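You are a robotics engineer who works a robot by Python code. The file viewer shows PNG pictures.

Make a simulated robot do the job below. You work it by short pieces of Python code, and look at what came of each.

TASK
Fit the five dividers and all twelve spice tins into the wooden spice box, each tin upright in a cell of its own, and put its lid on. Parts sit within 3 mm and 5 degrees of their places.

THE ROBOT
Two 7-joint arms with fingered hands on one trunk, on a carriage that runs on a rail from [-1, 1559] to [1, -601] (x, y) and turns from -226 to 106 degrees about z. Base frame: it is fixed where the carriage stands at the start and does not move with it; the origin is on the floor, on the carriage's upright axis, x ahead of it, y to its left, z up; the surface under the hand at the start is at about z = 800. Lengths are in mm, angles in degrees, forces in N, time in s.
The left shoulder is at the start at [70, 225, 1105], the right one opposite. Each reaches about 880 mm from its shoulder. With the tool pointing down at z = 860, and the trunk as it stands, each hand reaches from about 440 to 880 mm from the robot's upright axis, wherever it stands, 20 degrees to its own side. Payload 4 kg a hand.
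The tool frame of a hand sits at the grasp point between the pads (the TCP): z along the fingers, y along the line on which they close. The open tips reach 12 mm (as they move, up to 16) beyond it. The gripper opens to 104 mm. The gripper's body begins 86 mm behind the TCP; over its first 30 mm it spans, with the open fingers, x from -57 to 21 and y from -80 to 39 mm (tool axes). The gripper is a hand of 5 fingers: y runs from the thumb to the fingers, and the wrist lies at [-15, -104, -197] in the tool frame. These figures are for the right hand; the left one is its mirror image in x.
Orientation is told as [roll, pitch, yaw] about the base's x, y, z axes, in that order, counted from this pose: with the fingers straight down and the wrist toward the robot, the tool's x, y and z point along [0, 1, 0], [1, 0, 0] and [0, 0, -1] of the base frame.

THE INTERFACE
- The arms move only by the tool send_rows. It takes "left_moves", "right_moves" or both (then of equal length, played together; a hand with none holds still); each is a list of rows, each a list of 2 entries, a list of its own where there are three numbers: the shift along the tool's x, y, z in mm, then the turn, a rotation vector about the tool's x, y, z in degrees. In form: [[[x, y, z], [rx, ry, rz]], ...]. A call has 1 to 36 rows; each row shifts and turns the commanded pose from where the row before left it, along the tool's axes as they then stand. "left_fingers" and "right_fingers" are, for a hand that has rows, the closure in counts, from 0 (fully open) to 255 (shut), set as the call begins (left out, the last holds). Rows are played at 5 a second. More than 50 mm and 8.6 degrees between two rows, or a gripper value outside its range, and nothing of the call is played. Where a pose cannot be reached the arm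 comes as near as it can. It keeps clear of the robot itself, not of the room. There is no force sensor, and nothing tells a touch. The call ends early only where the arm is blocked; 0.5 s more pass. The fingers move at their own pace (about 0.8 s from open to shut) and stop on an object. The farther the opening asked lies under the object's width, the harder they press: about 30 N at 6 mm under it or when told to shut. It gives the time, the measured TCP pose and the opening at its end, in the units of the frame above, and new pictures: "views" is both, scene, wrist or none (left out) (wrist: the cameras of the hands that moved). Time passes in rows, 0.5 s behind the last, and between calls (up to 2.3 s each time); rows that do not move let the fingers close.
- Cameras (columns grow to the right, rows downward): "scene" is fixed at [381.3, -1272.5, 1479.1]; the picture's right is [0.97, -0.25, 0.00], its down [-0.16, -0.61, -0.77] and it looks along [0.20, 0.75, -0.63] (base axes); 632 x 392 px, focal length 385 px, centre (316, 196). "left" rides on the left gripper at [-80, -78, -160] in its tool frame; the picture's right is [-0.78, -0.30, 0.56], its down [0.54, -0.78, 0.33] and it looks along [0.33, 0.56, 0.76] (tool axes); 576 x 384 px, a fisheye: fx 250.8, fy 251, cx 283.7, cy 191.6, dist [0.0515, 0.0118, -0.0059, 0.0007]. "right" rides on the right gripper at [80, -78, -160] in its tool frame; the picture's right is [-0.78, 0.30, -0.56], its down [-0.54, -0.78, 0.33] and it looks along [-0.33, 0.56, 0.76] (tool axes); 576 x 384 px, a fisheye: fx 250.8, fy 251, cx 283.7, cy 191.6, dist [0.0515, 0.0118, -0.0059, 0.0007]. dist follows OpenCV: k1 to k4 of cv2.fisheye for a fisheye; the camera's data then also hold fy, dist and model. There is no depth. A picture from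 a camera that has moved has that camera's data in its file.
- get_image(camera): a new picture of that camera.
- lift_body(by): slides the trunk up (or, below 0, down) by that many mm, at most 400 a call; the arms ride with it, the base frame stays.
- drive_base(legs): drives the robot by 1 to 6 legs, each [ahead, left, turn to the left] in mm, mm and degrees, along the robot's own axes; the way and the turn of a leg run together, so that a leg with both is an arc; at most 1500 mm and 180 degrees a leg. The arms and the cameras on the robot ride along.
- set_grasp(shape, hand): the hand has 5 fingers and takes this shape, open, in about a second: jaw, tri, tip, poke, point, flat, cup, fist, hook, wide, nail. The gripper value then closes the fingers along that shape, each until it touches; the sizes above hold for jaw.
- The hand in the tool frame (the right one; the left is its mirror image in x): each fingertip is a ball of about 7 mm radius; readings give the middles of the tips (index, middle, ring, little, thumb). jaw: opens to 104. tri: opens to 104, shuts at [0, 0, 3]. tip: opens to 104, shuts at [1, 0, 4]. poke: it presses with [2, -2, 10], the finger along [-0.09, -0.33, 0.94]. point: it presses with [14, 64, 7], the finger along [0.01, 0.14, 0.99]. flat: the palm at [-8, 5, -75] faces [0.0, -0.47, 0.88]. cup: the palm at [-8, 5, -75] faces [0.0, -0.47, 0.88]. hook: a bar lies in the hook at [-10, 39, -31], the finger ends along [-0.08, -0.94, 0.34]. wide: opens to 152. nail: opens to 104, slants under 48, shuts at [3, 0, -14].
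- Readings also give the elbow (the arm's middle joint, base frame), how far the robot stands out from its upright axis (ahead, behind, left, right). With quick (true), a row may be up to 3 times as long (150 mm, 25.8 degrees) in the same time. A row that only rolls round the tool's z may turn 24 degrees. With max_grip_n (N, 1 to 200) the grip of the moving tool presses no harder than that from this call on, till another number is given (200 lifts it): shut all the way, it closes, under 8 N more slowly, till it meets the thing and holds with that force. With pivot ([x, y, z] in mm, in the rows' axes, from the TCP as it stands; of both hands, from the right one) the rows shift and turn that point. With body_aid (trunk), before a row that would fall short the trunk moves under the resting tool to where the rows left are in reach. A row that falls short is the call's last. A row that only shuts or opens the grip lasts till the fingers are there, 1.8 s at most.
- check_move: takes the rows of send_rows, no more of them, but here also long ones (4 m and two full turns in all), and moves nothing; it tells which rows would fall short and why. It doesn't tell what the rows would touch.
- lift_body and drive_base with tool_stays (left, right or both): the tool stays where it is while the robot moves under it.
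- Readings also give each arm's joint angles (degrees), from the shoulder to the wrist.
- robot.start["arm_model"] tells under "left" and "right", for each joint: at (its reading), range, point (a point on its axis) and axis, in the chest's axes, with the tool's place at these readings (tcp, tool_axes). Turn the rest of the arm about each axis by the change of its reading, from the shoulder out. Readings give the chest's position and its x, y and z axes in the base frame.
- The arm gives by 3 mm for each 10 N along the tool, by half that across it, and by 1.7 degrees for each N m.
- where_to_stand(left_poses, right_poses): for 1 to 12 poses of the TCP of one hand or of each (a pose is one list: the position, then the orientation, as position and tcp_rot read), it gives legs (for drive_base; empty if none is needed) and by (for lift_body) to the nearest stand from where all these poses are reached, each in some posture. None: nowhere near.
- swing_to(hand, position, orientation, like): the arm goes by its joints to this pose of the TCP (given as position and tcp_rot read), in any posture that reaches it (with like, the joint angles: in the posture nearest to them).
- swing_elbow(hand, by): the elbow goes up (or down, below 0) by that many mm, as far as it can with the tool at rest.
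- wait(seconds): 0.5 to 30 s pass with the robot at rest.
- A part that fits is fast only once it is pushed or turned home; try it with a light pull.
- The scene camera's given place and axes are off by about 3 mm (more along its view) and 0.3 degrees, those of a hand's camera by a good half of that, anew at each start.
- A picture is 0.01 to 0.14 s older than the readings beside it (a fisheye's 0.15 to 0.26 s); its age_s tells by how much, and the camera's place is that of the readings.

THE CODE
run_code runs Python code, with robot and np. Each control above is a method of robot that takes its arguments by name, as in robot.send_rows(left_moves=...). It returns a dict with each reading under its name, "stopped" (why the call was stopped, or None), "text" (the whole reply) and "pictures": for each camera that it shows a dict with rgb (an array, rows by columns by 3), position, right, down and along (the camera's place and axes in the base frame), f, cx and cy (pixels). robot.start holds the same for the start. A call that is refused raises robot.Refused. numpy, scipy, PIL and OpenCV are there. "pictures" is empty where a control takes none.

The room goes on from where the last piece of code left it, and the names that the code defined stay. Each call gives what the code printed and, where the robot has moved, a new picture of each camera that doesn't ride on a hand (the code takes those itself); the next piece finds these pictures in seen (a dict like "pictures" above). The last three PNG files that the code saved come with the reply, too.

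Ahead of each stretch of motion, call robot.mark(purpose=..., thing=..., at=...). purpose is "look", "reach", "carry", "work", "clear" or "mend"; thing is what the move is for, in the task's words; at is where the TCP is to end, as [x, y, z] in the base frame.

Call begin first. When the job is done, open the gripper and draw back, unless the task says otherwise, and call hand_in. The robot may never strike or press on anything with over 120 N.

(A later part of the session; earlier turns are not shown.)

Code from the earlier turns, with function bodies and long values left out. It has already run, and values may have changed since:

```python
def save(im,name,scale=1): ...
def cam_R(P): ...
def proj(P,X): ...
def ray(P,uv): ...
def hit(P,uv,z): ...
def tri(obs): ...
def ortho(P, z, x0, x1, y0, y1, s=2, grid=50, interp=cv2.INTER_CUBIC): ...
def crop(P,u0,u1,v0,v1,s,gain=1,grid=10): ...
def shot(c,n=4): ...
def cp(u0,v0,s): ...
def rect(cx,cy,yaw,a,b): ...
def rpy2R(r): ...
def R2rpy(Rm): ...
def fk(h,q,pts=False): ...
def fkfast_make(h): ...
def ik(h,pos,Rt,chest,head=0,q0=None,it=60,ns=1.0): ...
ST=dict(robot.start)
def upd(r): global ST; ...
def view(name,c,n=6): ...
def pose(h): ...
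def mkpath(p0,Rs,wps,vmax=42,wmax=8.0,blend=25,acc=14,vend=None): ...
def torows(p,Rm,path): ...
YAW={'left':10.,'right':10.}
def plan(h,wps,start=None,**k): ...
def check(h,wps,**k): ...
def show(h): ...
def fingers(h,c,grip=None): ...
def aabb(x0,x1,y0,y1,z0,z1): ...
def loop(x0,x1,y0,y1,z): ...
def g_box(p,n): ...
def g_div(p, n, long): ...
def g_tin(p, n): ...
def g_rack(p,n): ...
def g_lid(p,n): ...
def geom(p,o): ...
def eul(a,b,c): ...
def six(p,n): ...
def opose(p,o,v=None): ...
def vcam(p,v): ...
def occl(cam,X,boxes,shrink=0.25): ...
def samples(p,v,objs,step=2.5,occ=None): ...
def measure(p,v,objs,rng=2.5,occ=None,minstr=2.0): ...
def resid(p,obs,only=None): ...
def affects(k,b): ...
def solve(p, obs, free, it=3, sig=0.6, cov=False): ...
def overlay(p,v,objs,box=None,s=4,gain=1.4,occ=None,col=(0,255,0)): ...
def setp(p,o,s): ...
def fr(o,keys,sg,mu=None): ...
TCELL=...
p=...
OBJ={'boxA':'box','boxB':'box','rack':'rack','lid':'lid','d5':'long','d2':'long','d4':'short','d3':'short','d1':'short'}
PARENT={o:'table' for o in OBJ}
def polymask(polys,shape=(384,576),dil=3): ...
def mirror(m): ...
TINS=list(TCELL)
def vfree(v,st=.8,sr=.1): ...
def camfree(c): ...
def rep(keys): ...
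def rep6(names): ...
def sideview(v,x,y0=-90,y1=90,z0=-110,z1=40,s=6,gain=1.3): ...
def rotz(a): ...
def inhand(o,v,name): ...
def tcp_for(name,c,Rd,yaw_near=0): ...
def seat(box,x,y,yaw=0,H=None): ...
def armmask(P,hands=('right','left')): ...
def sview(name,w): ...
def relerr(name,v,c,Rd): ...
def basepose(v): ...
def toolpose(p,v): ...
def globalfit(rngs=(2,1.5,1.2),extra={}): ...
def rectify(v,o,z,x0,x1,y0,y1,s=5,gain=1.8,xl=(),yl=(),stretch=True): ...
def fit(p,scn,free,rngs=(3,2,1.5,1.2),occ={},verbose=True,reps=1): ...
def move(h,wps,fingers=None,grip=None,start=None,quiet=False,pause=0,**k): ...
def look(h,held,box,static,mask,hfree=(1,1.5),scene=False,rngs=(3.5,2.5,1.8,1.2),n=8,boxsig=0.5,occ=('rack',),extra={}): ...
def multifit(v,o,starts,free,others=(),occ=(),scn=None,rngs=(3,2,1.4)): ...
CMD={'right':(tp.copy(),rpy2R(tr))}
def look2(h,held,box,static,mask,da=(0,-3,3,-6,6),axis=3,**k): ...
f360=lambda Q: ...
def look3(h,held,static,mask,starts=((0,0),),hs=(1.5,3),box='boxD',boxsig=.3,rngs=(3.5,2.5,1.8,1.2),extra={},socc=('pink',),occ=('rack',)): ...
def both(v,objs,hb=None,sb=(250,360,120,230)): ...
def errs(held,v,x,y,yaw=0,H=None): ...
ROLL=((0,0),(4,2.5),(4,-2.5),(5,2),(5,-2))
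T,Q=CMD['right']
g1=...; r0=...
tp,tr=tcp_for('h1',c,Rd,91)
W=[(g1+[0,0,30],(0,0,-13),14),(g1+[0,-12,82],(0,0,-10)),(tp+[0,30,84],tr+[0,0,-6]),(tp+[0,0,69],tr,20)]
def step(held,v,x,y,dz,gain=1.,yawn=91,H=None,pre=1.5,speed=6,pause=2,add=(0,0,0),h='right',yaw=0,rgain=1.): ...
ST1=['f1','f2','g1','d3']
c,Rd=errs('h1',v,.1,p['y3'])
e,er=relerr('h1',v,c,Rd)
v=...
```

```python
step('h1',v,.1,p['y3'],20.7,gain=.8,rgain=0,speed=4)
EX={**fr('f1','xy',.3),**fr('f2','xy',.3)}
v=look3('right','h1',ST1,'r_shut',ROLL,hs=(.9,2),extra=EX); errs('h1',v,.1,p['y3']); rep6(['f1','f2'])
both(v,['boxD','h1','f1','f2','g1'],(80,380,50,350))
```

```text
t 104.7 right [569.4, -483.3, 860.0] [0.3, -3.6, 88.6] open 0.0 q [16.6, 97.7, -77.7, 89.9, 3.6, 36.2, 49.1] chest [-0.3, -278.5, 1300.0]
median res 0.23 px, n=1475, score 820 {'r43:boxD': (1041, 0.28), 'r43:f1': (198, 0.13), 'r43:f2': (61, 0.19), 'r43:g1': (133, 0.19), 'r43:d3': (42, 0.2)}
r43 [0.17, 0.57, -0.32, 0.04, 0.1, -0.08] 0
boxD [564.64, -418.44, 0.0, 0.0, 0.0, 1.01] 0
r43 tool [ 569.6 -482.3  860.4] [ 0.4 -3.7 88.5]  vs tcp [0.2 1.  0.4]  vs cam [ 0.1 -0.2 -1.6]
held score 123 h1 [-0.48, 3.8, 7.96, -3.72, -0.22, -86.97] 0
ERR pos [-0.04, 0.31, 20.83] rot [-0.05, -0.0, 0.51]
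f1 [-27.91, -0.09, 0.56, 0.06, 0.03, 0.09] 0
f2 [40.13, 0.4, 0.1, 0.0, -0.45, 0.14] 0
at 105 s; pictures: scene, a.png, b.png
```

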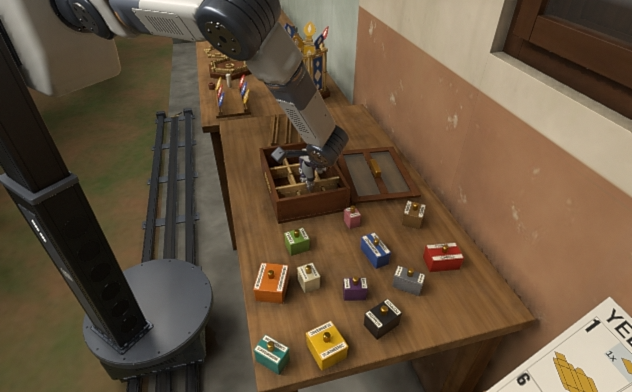

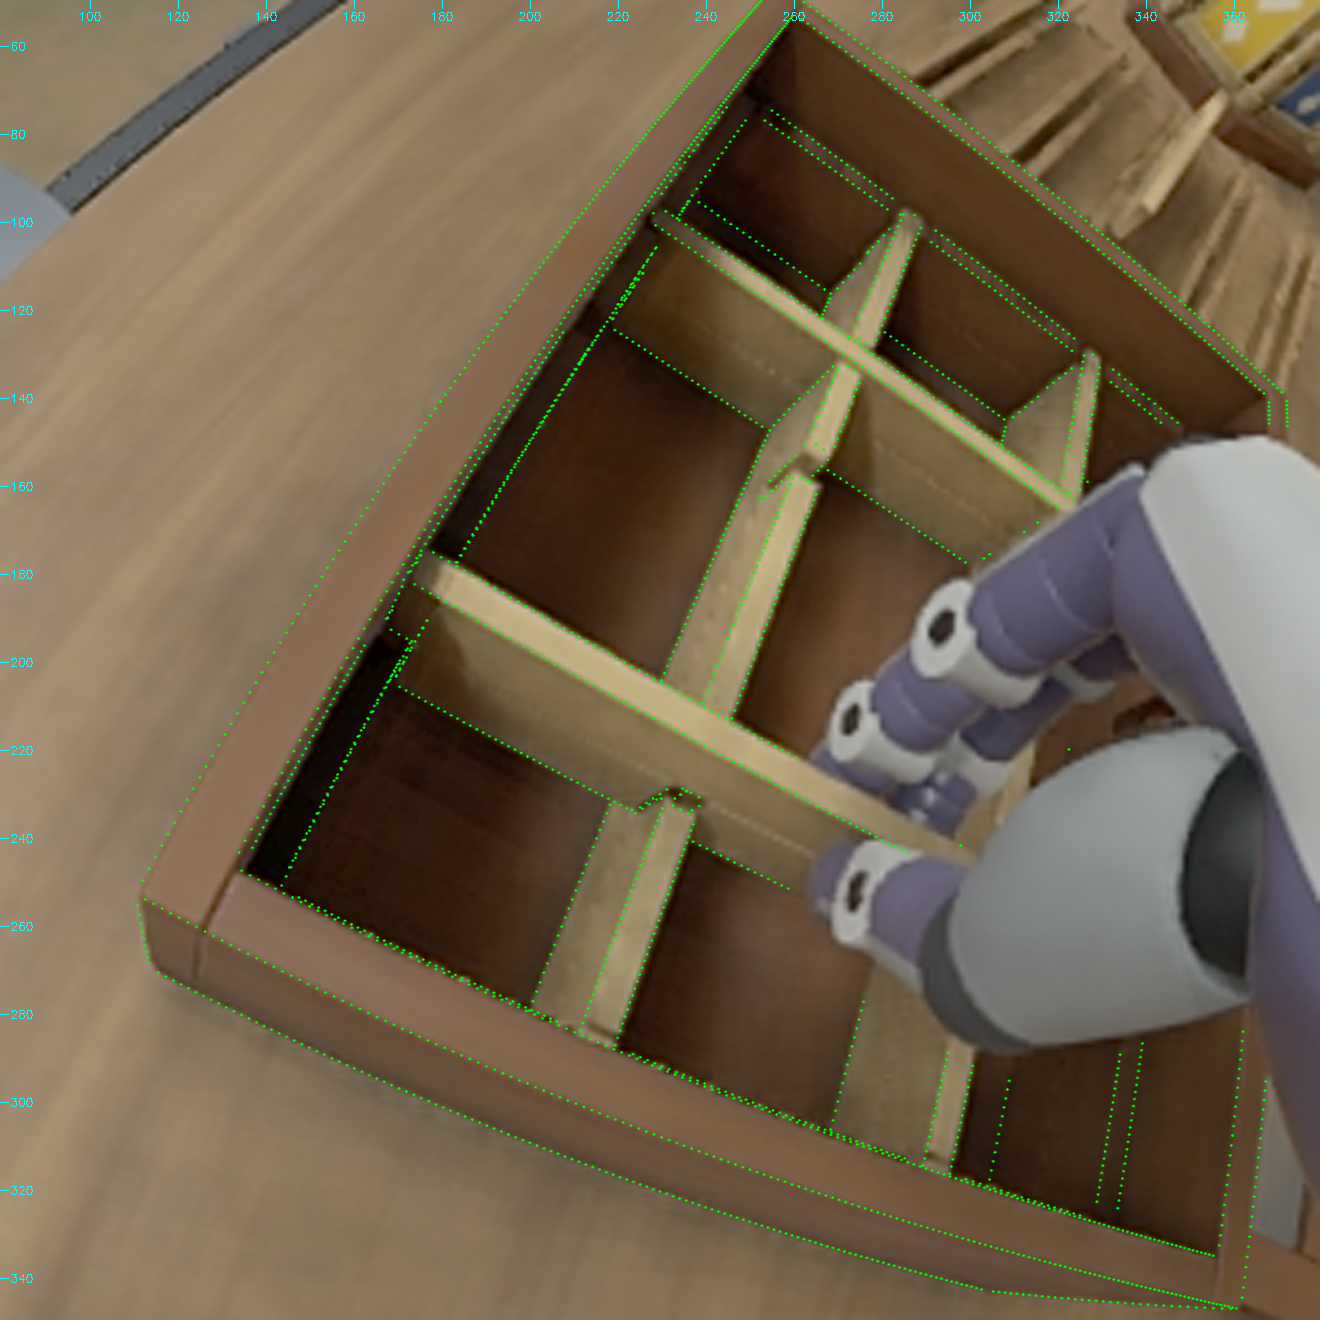

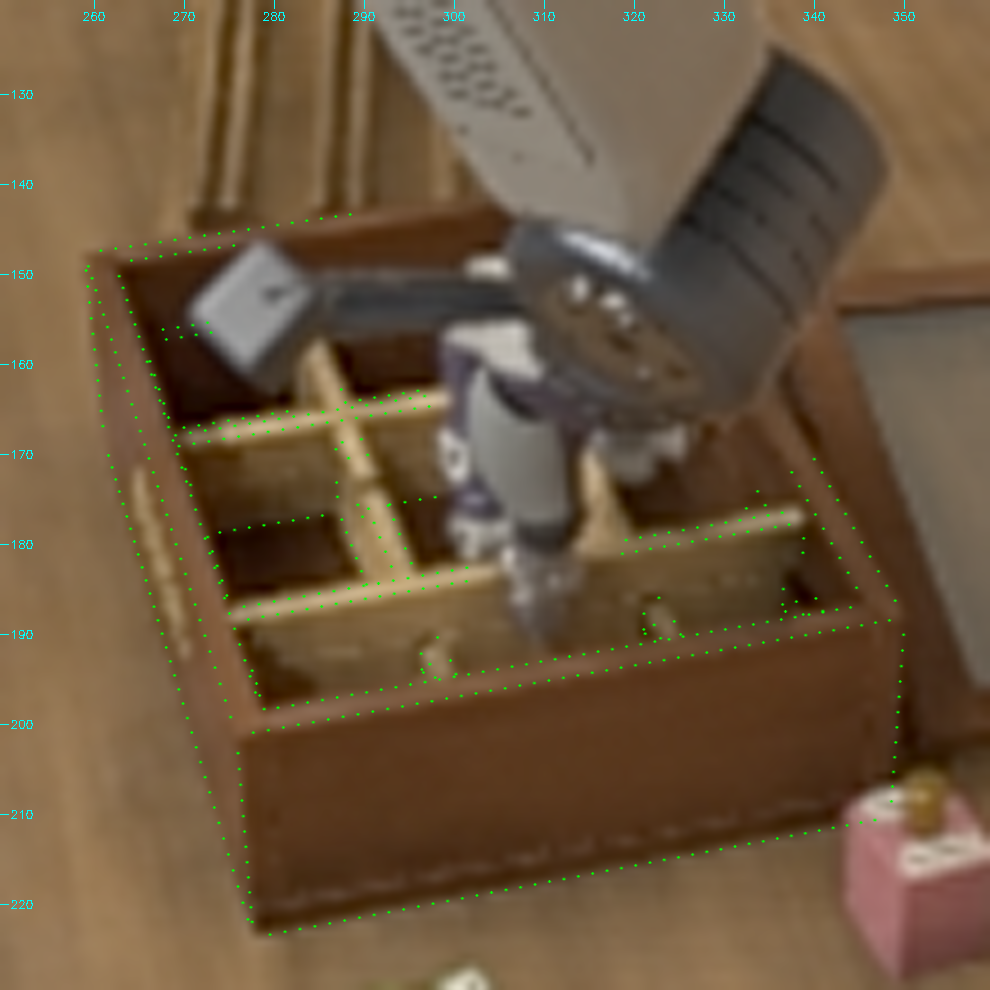

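```python
def down(dz,speed=3,d=(0,0),pause=1,h='right'):
    T,Q=CMD[h]; g=T+[d[0],d[1],-dz]; r0=R2rpy(Q); r0[2]+=360*np.round((YAW[h]-r0[2])/360)
    r=move(h,[(g,r0,speed)],start=(T,Q),blend=0,pause=pause); CMD[h]=(g,Q); return r
down(7.5,2.5,(0,-.15))
v=look3('right','h1',ST1,'r_shut',ROLL,hs=(1.2,2.5),extra=EX); c,Rd=errs('h1',v,.1,p['y3']); e,er=relerr('h1',v,c,Rd)
if e[2]+81*abs(np.radians(er[1]))<15.8:
    down(e[2]-.3,4)
    v=look3('right','h1',ST1,'r_shut',ROLL[:3],hs=(1.2,2.5)); errs('h1',v,.1,p['y3'])
both(v,['boxD','h1','f1','f2','g1'],(80,380,30,350))
```

```text
t 105.9 right [568.8, -483.0, 852.7] [0.3, -3.6, 88.6] open 0.0 q [16.5, 96.6, -78.1, 89.0, 4.0, 36.0, 48.1] chest [-0.2, -278.6, 1300.0]
median res 0.22 px, n=1491, score 869 {'r44:boxD': (1052, 0.26), 'r44:f1': (208, 0.12), 'r44:f2': (57, 0.23), 'r44:g1': (133, 0.22), 'r44:d3': (41, 0.25)}
r44 [0.21, 0.18, 0.28, -0.02, 0.06, -0.07] 0
boxD [564.67, -418.45, 0.0, 0.0, 0.0, 1.03] 0
r44 tool [ 568.8 -482.4  853.3] [ 0.4 -3.6 88.5]  vs tcp [-0.   0.6  0.6]  vs cam [ 0.7 -0.5 -0.2]
held score 113 h1 [-0.44, 3.31, 8.16, -3.87, -0.19, -87.28] 0
ERR pos [-0.45, 0.21, 13.91] rot [-0.24, 0.03, 0.21]
t 107.0 right [568.0, -482.5, 840.9] [0.4, -3.7, 88.6] open 0.0 q [16.2, 94.7, -78.5, 87.1, 4.6, 36.1, 47.1] chest [-0.4, -278.5, 1300.1]
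median res 0.24 px, n=1469, score 870 {'r45:boxD': (1027, 0.26), 'r45:f1': (218, 0.15), 'r45:f2': (53, 0.28), 'r45:g1': (136, 0.2), 'r45:d3': (35, 0.25)}
r45 [0.23, -0.28, 0.16, -0.06, 0.14, -0.05] 0
boxD [564.72, -418.44, 0.0, 0.0, 0.0, 1.02] 0
r45 tool [ 568.9 -482.6  841. ] [ 0.5 -3.6 88.5]  vs tcp [ 0.9 -0.1  0.1]  vs cam [-1.1 -0.6  0.2]
held score 114 h1 [-0.28, 3.32, 7.94, -4.03, -0.08, -87.68] 0
ERR pos [-0.32, 0.24, 1.47] rot [-0.43, 0.24, -0.15]
at 107 s; pictures: scene, a.png, b.png
```

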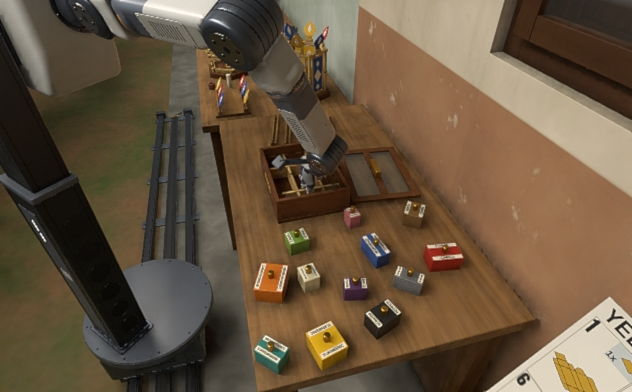

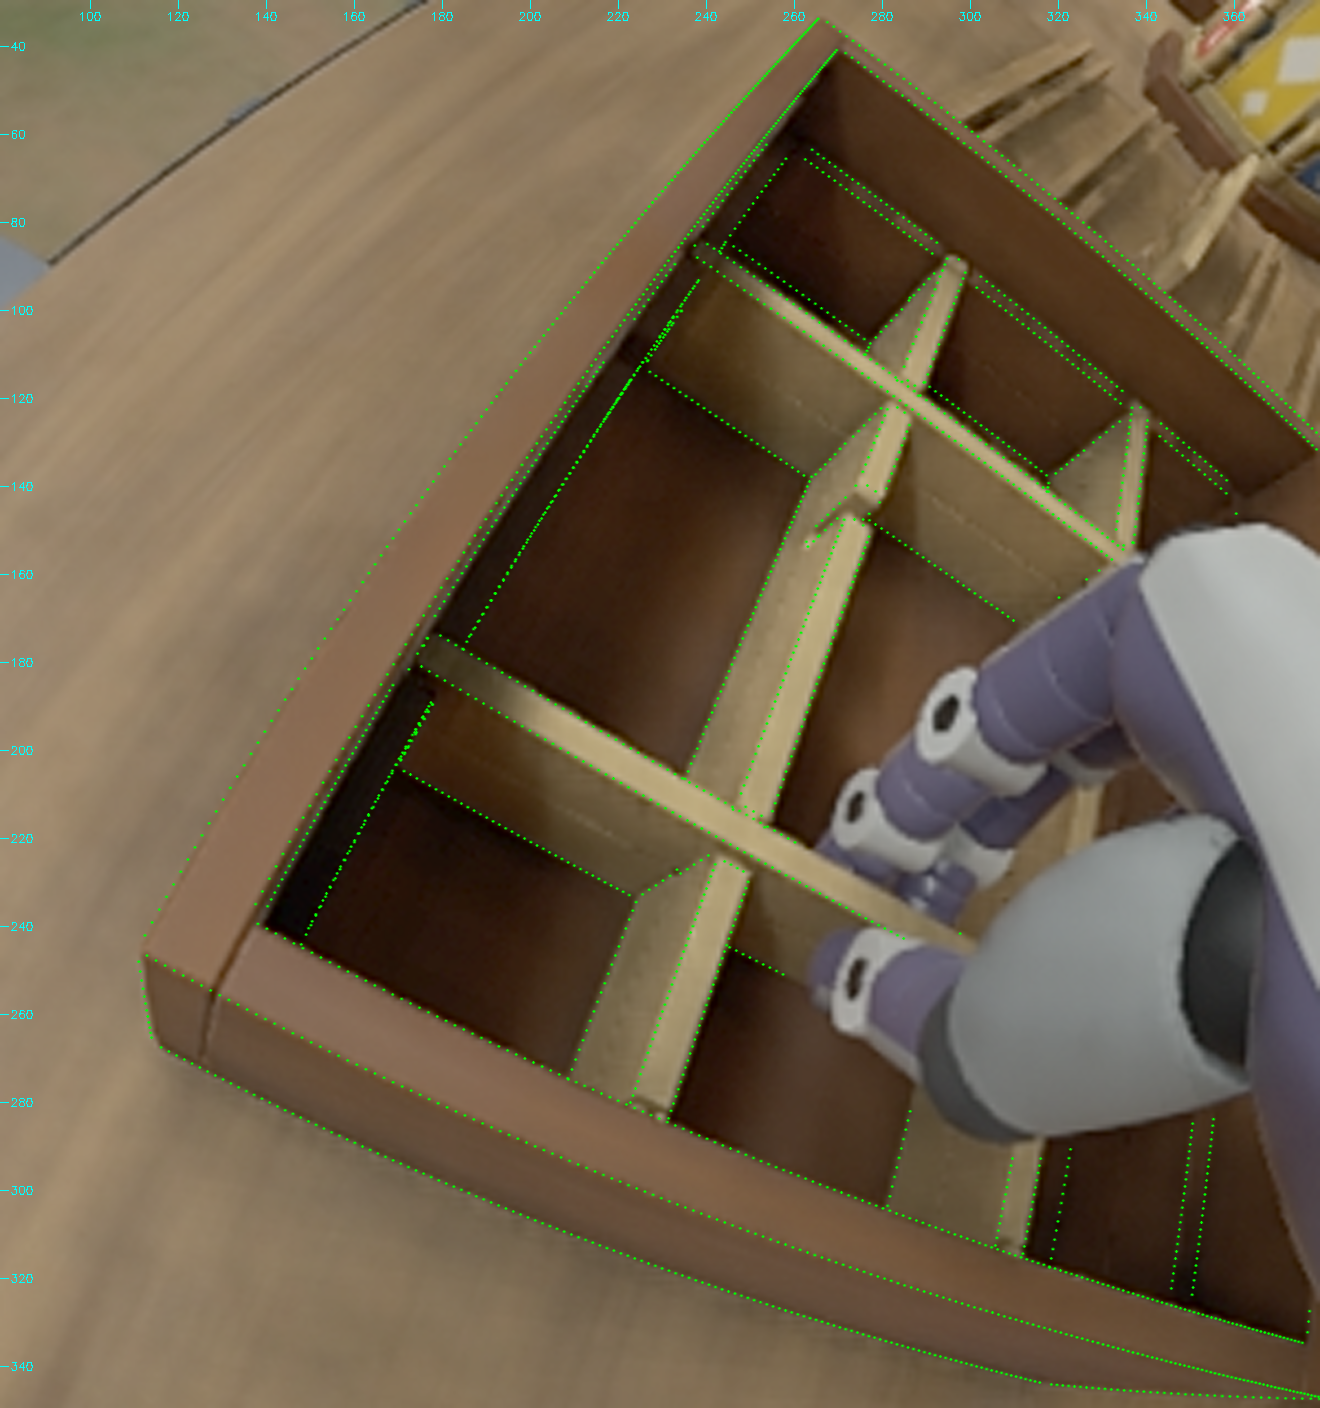

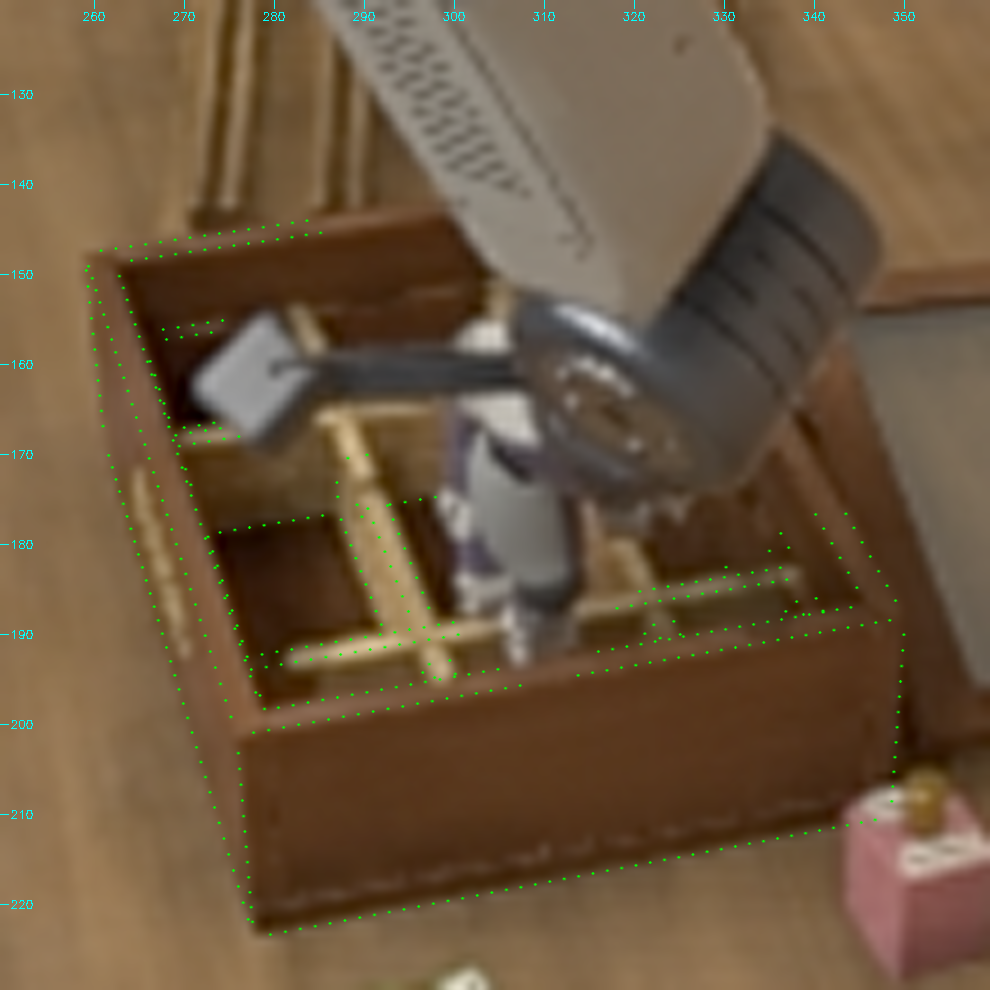

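```python
OBJ['g3']='short'; PARENT['g3']='boxD'; setp(p,'g3',[0,p['y3'],0,0,0,0])
robot.mark(purpose='clear',thing='second short divider',at=[569,-483,900])
r=fingers('right',218)
T0,Q0=CMD['right']; r0=f360(Q0)
c,Rd=opose(p,'d3'); gd3=c+Rd@[3,0,-6.5]+[-.5,.1,0]; print(gd3)
W=[(T0+[0,0,35],r0,16),(T0+[2,15,72],(0,0,94)),(gd3+[-3,-35,62],(0,0,162)),(gd3+[0,0,28],(0,0,167),25)]
r=check('right',W+[(gd3,(0,0,167))],start=CMD['right'],blend=15)
if 'every row' in r['text']:
    robot.mark(purpose='reach',thing='third short divider',at=[float(x) for x in gd3.round(0)])
    r=move('right',W,start=CMD['right'],blend=15,pause=2,fingers=218)
    v=look('right',None,None,['d3','boxD'],'r_15',rngs=(4,3,2,1.3))
    save(overlay(p,v,['boxD','d3','lid'],occ=['rack']),'a.png')
```

```text
t 108.3 right [567.9, -483.5, 840.1] [0.3, -3.5, 88.5] open 17.8 q [16.2, 94.6, -78.5, 87.1, 4.6, 36.0, 47.1] chest [-0.2, -278.5, 1300.0]
[[8.8, 15.0, 4.1], [-8.3, 14.7, 3.5], [-25.5, -7.1, -57.5], [-35.6, -7.7, -63.9], [-0.7, -16.4, 1.9]]
[ 632.3 -113.7  843.4]
17 rows: every row is in reach
right fingertips at the last pose, as now bent (base frame): [[614.0, -119.0, 841.0], [618.0, -102.0, 842.0], [643.0, -91.0, 902.0], [646.0, -81.0, 908.0], [646.0, -118.0, 843.0]]
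t 112.2 right [630.1, -114.1, 871.8] [-0.1, 0.5, 167.0] open 17.8 q [58.5, 27.8, -55.3, 35.3, -90.2, 98.3, 56.1] chest [0.7, -279.7, 1299.7]
median res 0.13 px, n=460, score 367 {'r46:d3': (93, 0.14), 'r46:boxD': (367, 0.12)}
r46 [0.71, -0.09, 0.45, 0.18, -0.16, -0.03] 0
r46 tool [ 630.6 -114.1  872.7] [ -0.3   0.6 166.9]  vs tcp [ 0.5 -0.   0.9]  vs cam [ 1.  -0.3 -0.3]
at 112 s; pictures: scene, a.png
```

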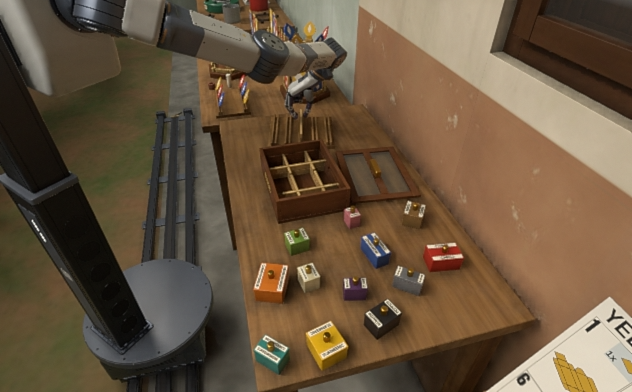

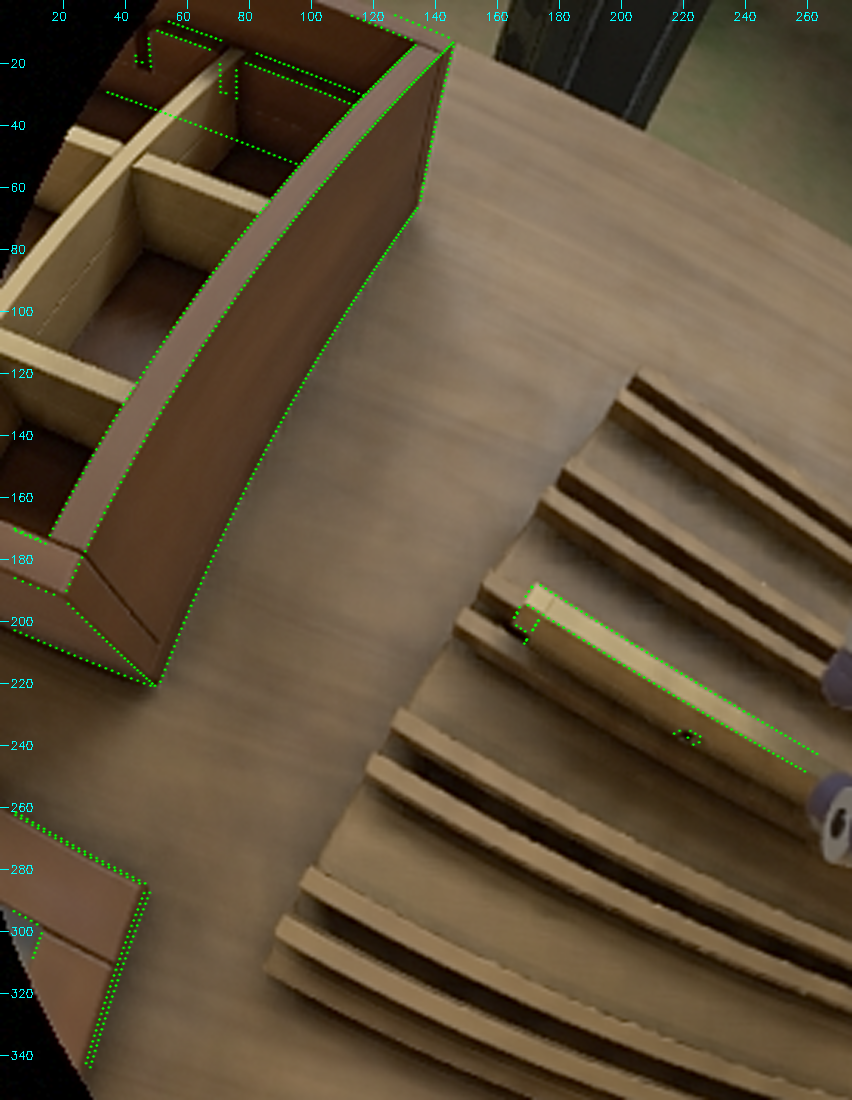

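```python
r=move('right',[(gd3+[0,0,16],(0,0,167),10),(gd3+[0,0,-.5],(0,0,167),8)],start=toolpose(p,v),blend=5,fingers=218)
CMD['right']=(gd3+[0,0,-.5],rpy2R((0,0,167)))
r=fingers('right',255,grip=200)
OBJ['h3']='short'; PARENT['h3']='hand'; setp(p,'h3',[-.2,3.5,6.7,-3.8,-.2,-89])
c,Rd=seat('boxD',0.1,p['y2']); tp,tr=tcp_for('h3',c,Rd,91); print(tp,tr)
W=[(gd3+[0,0,30],(0,0,167),14),(gd3+[-3,-12,80],(0,0,164)),(tp+[5,30,82],tr+[0,0,5]),(tp+[0,0,69],tr,20)]
r=check('right',W,start=CMD['right'],blend=15)
robot.mark(purpose='carry',thing='third short divider',at=[float(x) for x in tp.round(0)])
r=move('right',W,start=CMD['right'],blend=15,pause=2)
ST1=['f1','f2','g1','g3']
v=look3('right','h3',ST1,'r_shut',ROLL+((5,4),(5,-4)),hs=(1.5,3),rngs=(5,3.5,2.5,1.8,1.2),extra={**EX,**fr('g1','xyz',.5),**fr('g3','xyz',1)})
c,Rd=errs('h3',v,.1,p['y2']); rep6(ST1); e,er=relerr('h3',v,c,Rd)
if np.abs(e[:2]).max()<4 and np.abs(er).max()<4:
    step('h3',v,.1,p['y2'],50,pre=None,speed=8)
    v=look3('right','h3',ST1,'r_shut',ROLL,hs=(.7,1.5)); errs('h3',v,.1,p['y2'])
both(v,['boxD','h3']+ST1,(70,370,80,384))
```

```text
t 113.4 right [632.2, -114.8, 843.5] [0.5, -0.3, 166.9] open 17.8 q [60.5, 21.5, -56.8, 20.1, -91.5, 96.7, 47.4] chest [0.7, -279.3, 1299.7]
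t 114.5 right [632.2, -114.3, 843.6] [0.3, -0.3, 166.9] open 1.7 q [60.5, 21.5, -56.8, 20.1, -91.4, 96.7, 47.5] chest [0.7, -279.2, 1299.7]
[[10.3, 6.1, 4.5], [-7.5, 6.0, 2.4], [-24.6, -6.7, -58.1], [-35.8, -7.9, -63.6], [0.5, -10.0, 3.9]]
[ 568.  -402.7  840.8] [ 0.3 -3.8 90. ]
16 rows: every row is in reach
right fingertips at the last pose, as now bent (base frame): [[559.0, -397.0, 907.0], [577.0, -397.0, 908.0], [595.0, -413.0, 968.0], [606.0, -415.0, 974.0], [569.0, -412.0, 907.0]]
t 118.4 right [569.4, -403.1, 910.9] [0.5, -3.8, 90.2] open 0.2 q [4.4, 101.5, -55.8, 101.6, -9.0, 28.7, 67.5] chest [0.7, -279.3, 1299.7]
median res 0.15 px, n=1462, score 962 {'r47:boxD': (880, 0.22), 'r47:f1': (225, 0.11), 'r47:f2': (137, 0.14), 'r47:g1': (2, 0.03), 'r47:g3': (218, 0.08)}
r47 [1.2, 0.59, -0.54, -0.32, 0.14, -0.05] 0
boxD [564.67, -418.46, 0.0, 0.0, 0.0, 1.07] 0
r47 tool [ 570.7 -402.2  910.2] [ 0.7 -3.4 90.1]  vs tcp [ 1.3  0.9 -0.7]  vs cam [ 1.1  0.  -0.2]
held score 132 h3 [-0.09, 2.54, 7.22, -3.81, -1.0, -87.48] 0
ERR pos [3.73, 0.59, 69.9] rot [-0.39, -0.45, 1.54]
f1 [-28.1, 0.06, 0.56, 0.06, 0.03, 0.09] 0
f2 [39.98, 0.5, 0.1, 0.0, -0.45, 0.14] 0
g1 [0.09, 53.63, 0.36, 0.0, 0.0, 0.0] 0
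g3 [-0.38, -64.73, 0.36, 0.0, 0.0, 0.0] 0
t 119.5 right [565.9, -402.3, 890.2] [1.3, -3.9, 88.6] open 0.2 q [4.2, 98.9, -57.0, 100.3, -8.0, 27.2, 66.2] chest [0.6, -279.3, 1299.7]
median res 0.17 px, n=1471, score 931 {'r48:boxD': (821, 0.24), 'r48:f1': (229, 0.1), 'r48:f2': (122, 0.18), 'r48:g1': (65, 0.13), 'r48:g3': (234, 0.1)}
r48 [-0.0, -0.01, -0.38, -0.24, -0.0, -0.03] 0
boxD [564.67, -418.46, 0.0, 0.0, 0.0, 1.1] 0
r48 tool [ 566.  -402.9  890.3] [ 1.2 -3.6 88.6]  vs tcp [ 0.1 -0.6  0.1]  vs cam [-0.3  1.  -1.3]
held score 137 h3 [-0.11, 2.47, 7.42, -3.72, -1.23, -87.84] 0
ERR pos [-0.77, 0.02, 50.3] rot [-0.06, -0.12, -0.35]
at 120 s; pictures: scene, a.png, b.png
```

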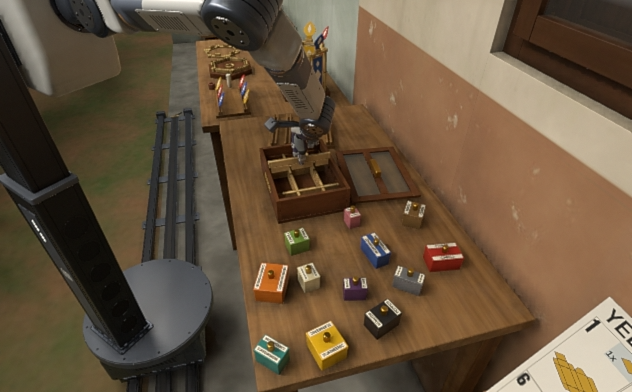

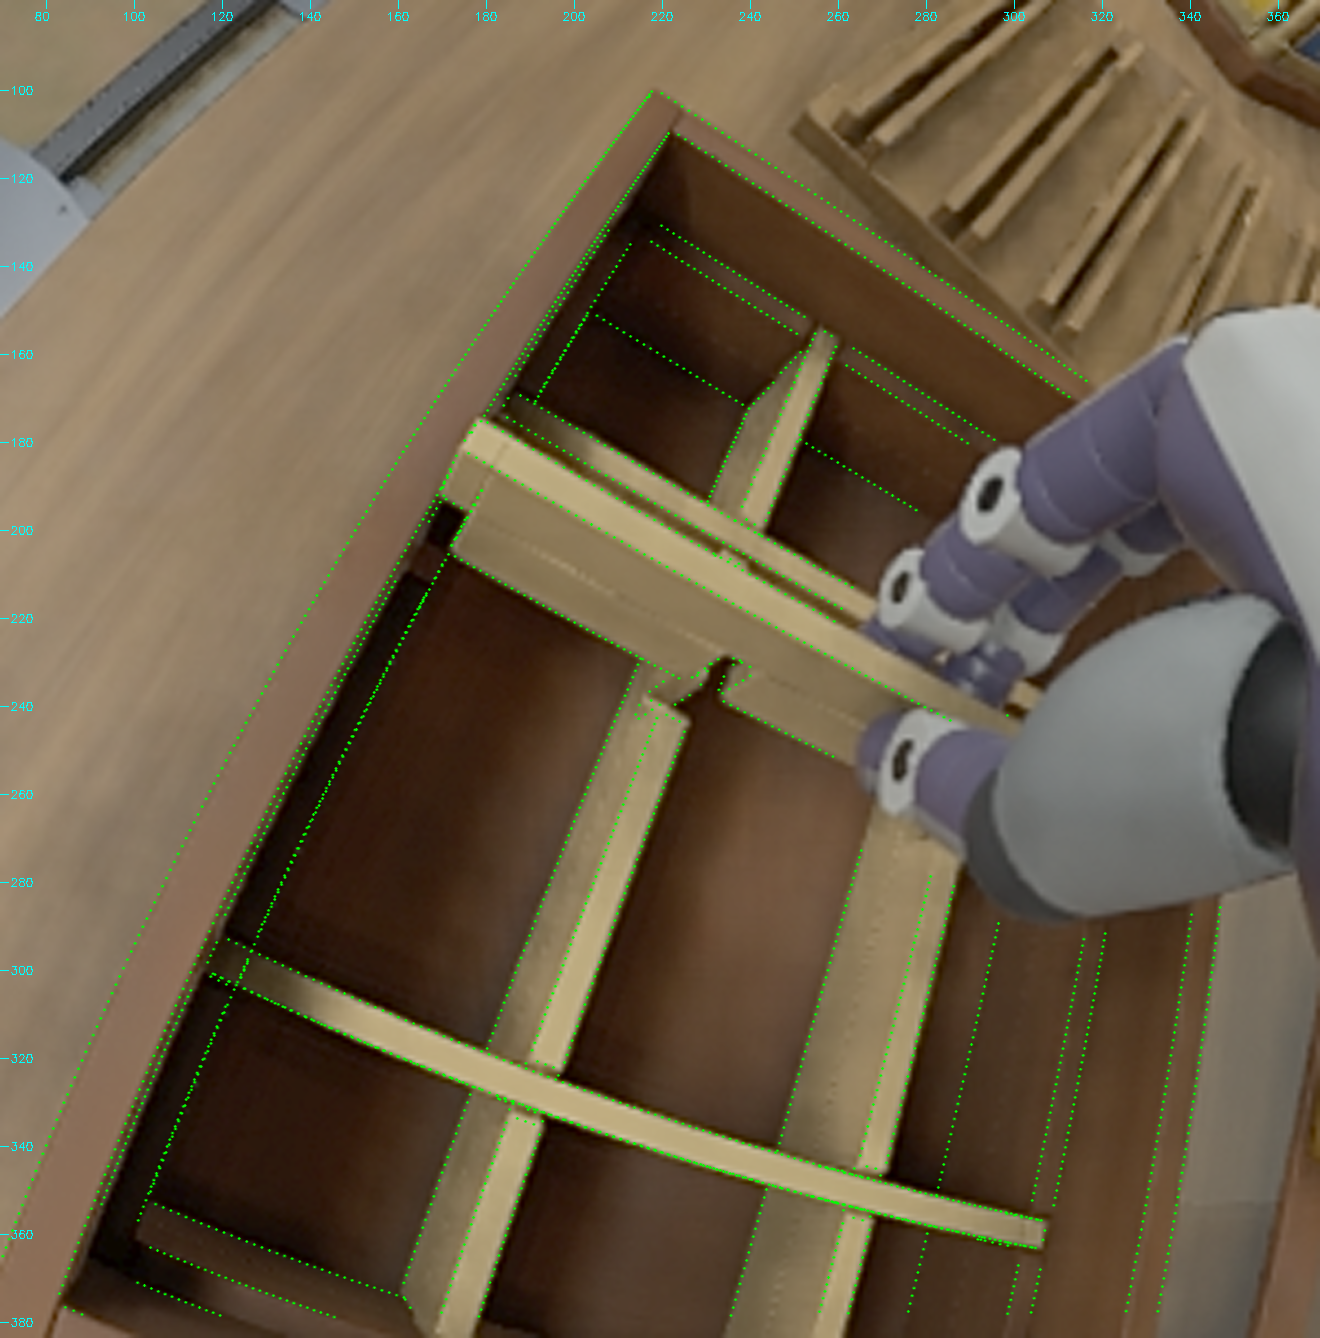

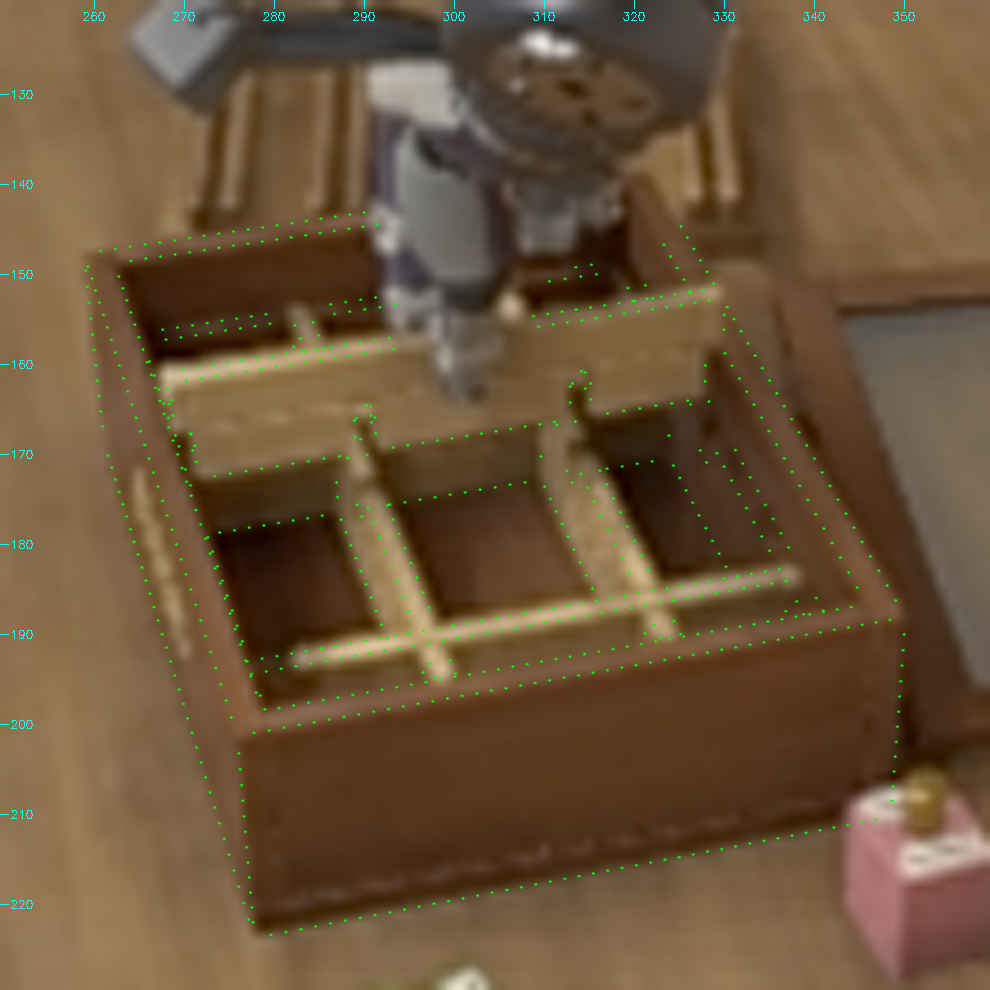

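```python
step('h3',v,0,p['y2']+.3,20.7,gain=1.0,rgain=0,speed=5)
v=look3('right','h3',ST1,'r_shut',ROLL,hs=(.9,2),extra=EX); c,Rd=errs('h3',v,0,p['y2']+.3); rep6(['f1','f2']); e,er=relerr('h3',v,c,Rd)
both(v,['boxD','h3']+ST1,(70,370,70,384))
```

```text
t 121.4 right [566.4, -403.3, 862.0] [1.2, -3.9, 88.6] open 0.2 q [3.1, 94.2, -56.4, 96.6, -10.4, 26.8, 66.1] chest [0.7, -279.3, 1299.7]
median res 0.18 px, n=1594, score 950 {'r49:boxD': (894, 0.25), 'r49:f1': (251, 0.11), 'r49:f2': (113, 0.16), 'r49:g1': (74, 0.16), 'r49:g3': (262, 0.12)}
r49 [0.27, 0.52, -0.51, -0.27, 0.1, 0.01] 0
boxD [564.66, -418.48, 0.0, 0.0, 0.0, 1.09] 0
r49 tool [ 566.8 -402.3  861.2] [ 1.3 -3.6 88.6]  vs tcp [ 0.4  1.  -0.8]  vs cam [-0.  -0.4  0.1]
held score 129 h3 [-0.19, 2.55, 7.5, -3.75, -1.56, -88.06] 0
ERR pos [0.07, 0.23, 21.21] rot [-0.12, -0.39, -0.58]
f1 [-28.11, 0.17, 0.56, 0.06, 0.03, 0.09] 0
f2 [40.01, 0.46, 0.1, 0.0, -0.45, 0.14] 0
at 121 s; pictures: scene, a.png, b.png
```

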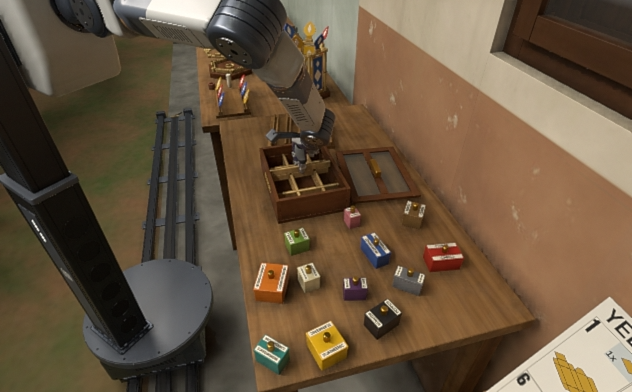

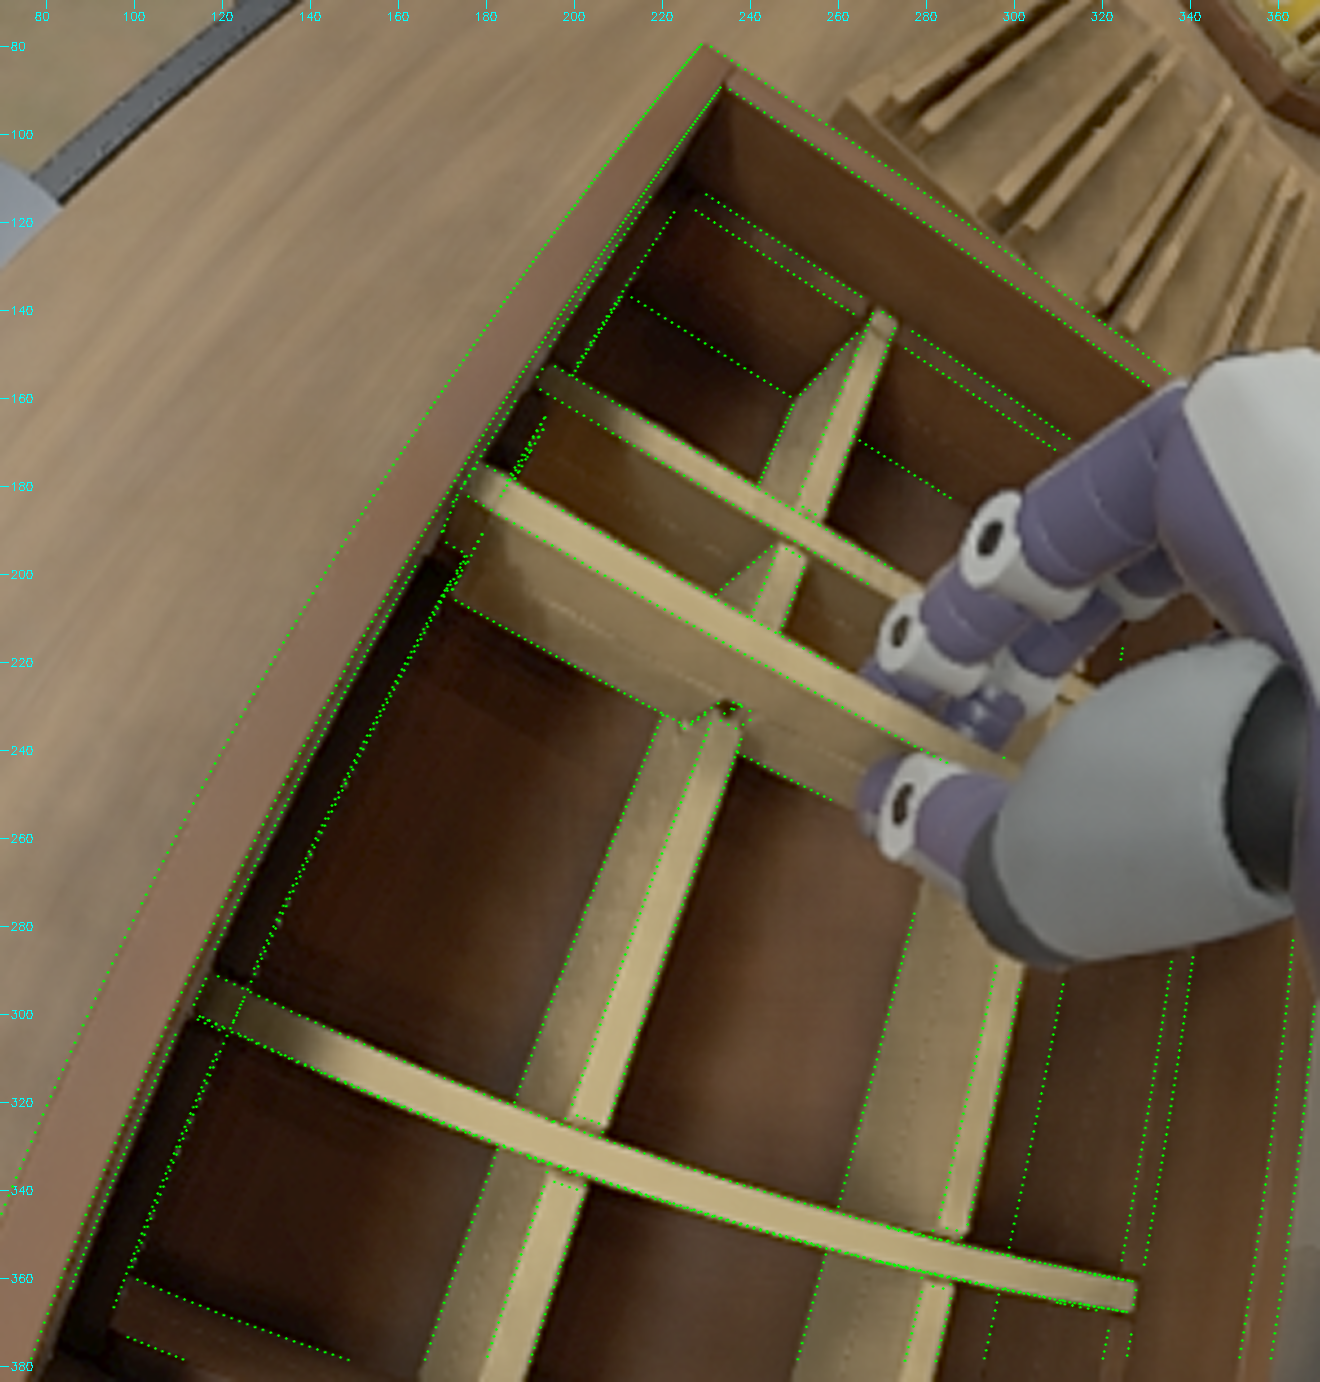

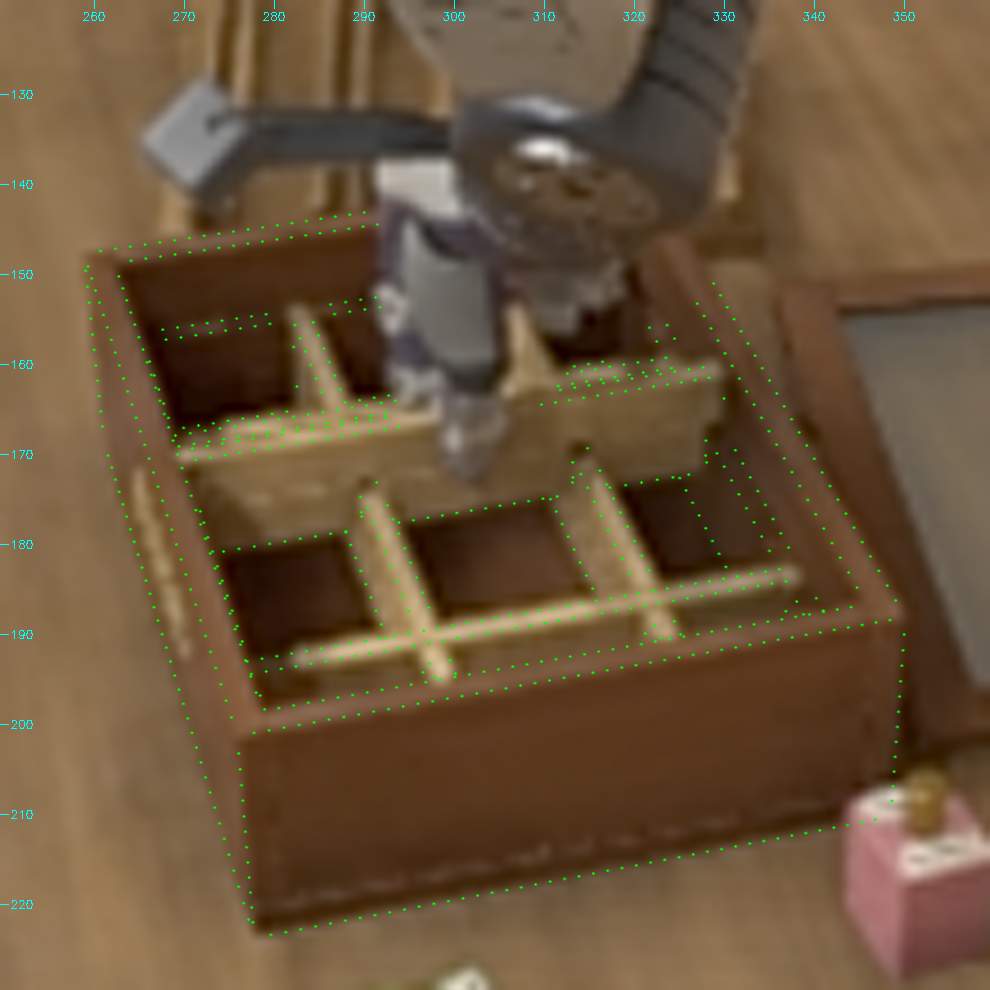

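```python
down(8,2.5,(0,-.2))
v=look3('right','h3',ST1,'r_shut',ROLL,hs=(1.2,2.5),extra=EX); c,Rd=errs('h3',v,0,p['y2']+.3); e,er=relerr('h3',v,c,Rd)
if e[2]+81*abs(np.radians(er[1]))<15.8:
    down(e[2]-.8,4)
    v=look3('right','h3',ST1,'r_shut',ROLL[:3],hs=(1.2,2.5)); errs('h3',v,0,p['y2']+.3)
both(v,['boxD','h3']+ST1,(70,370,60,384))
for n in TINS: print(n,TCELL[n],np.round(six(p,n),1)[[0,1,5]])
```

```text
t 122.6 right [567.4, -403.6, 854.5] [1.1, -3.9, 88.6] open 0.2 q [3.0, 92.9, -56.4, 95.5, -10.9, 26.8, 65.9] chest [0.6, -279.2, 1299.7]
median res 0.18 px, n=1634, score 967 {'r50:boxD': (890, 0.25), 'r50:f1': (263, 0.11), 'r50:f2': (113, 0.13), 'r50:g1': (101, 0.14), 'r50:g3': (267, 0.12)}
r50 [-0.66, 1.13, 0.72, -0.21, 0.18, 0.01] 0
boxD [564.69, -418.52, 0.0, 0.0, 0.0, 1.08] 0
r50 tool [ 566.7 -402.3  855. ] [ 1.3 -3.6 88.6]  vs tcp [-0.7  1.3  0.5]  vs cam [-0.6  0.8  1.1]
held score 115 h3 [-0.0, 2.51, 7.1, -3.93, -2.08, -87.59] 0
ERR pos [-0.06, 0.5, 14.66] rot [-0.28, -0.95, -0.14]
brown (1, 1) [ 809.2 -622.4  -36.2]
yellow (1, 2) [ 495.5 -909.3  104.3]
teal (1, 3) [ 396.1 -901.5   44.5]
purple (2, 1) [ 587.4 -803.4  -12.2]
grey (2, 2) [ 704.7 -811.8  -39.9]
pink (2, 3) [ 653.8 -592.2   95.7]
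red (3, 1) [ 809.5 -770.4   82.5]
orange (3, 2) [ 423.2 -743.1  -21.9]
blue (3, 3) [ 668.9 -711.5   10.1]
green (4, 1) [ 500.7 -638.9    8.3]
black (4, 2) [ 615.9 -884.    20.2]
cream (4, 3) [ 501.3 -750.1    8.3]
at 123 s; pictures: scene, a.png, b.png
```

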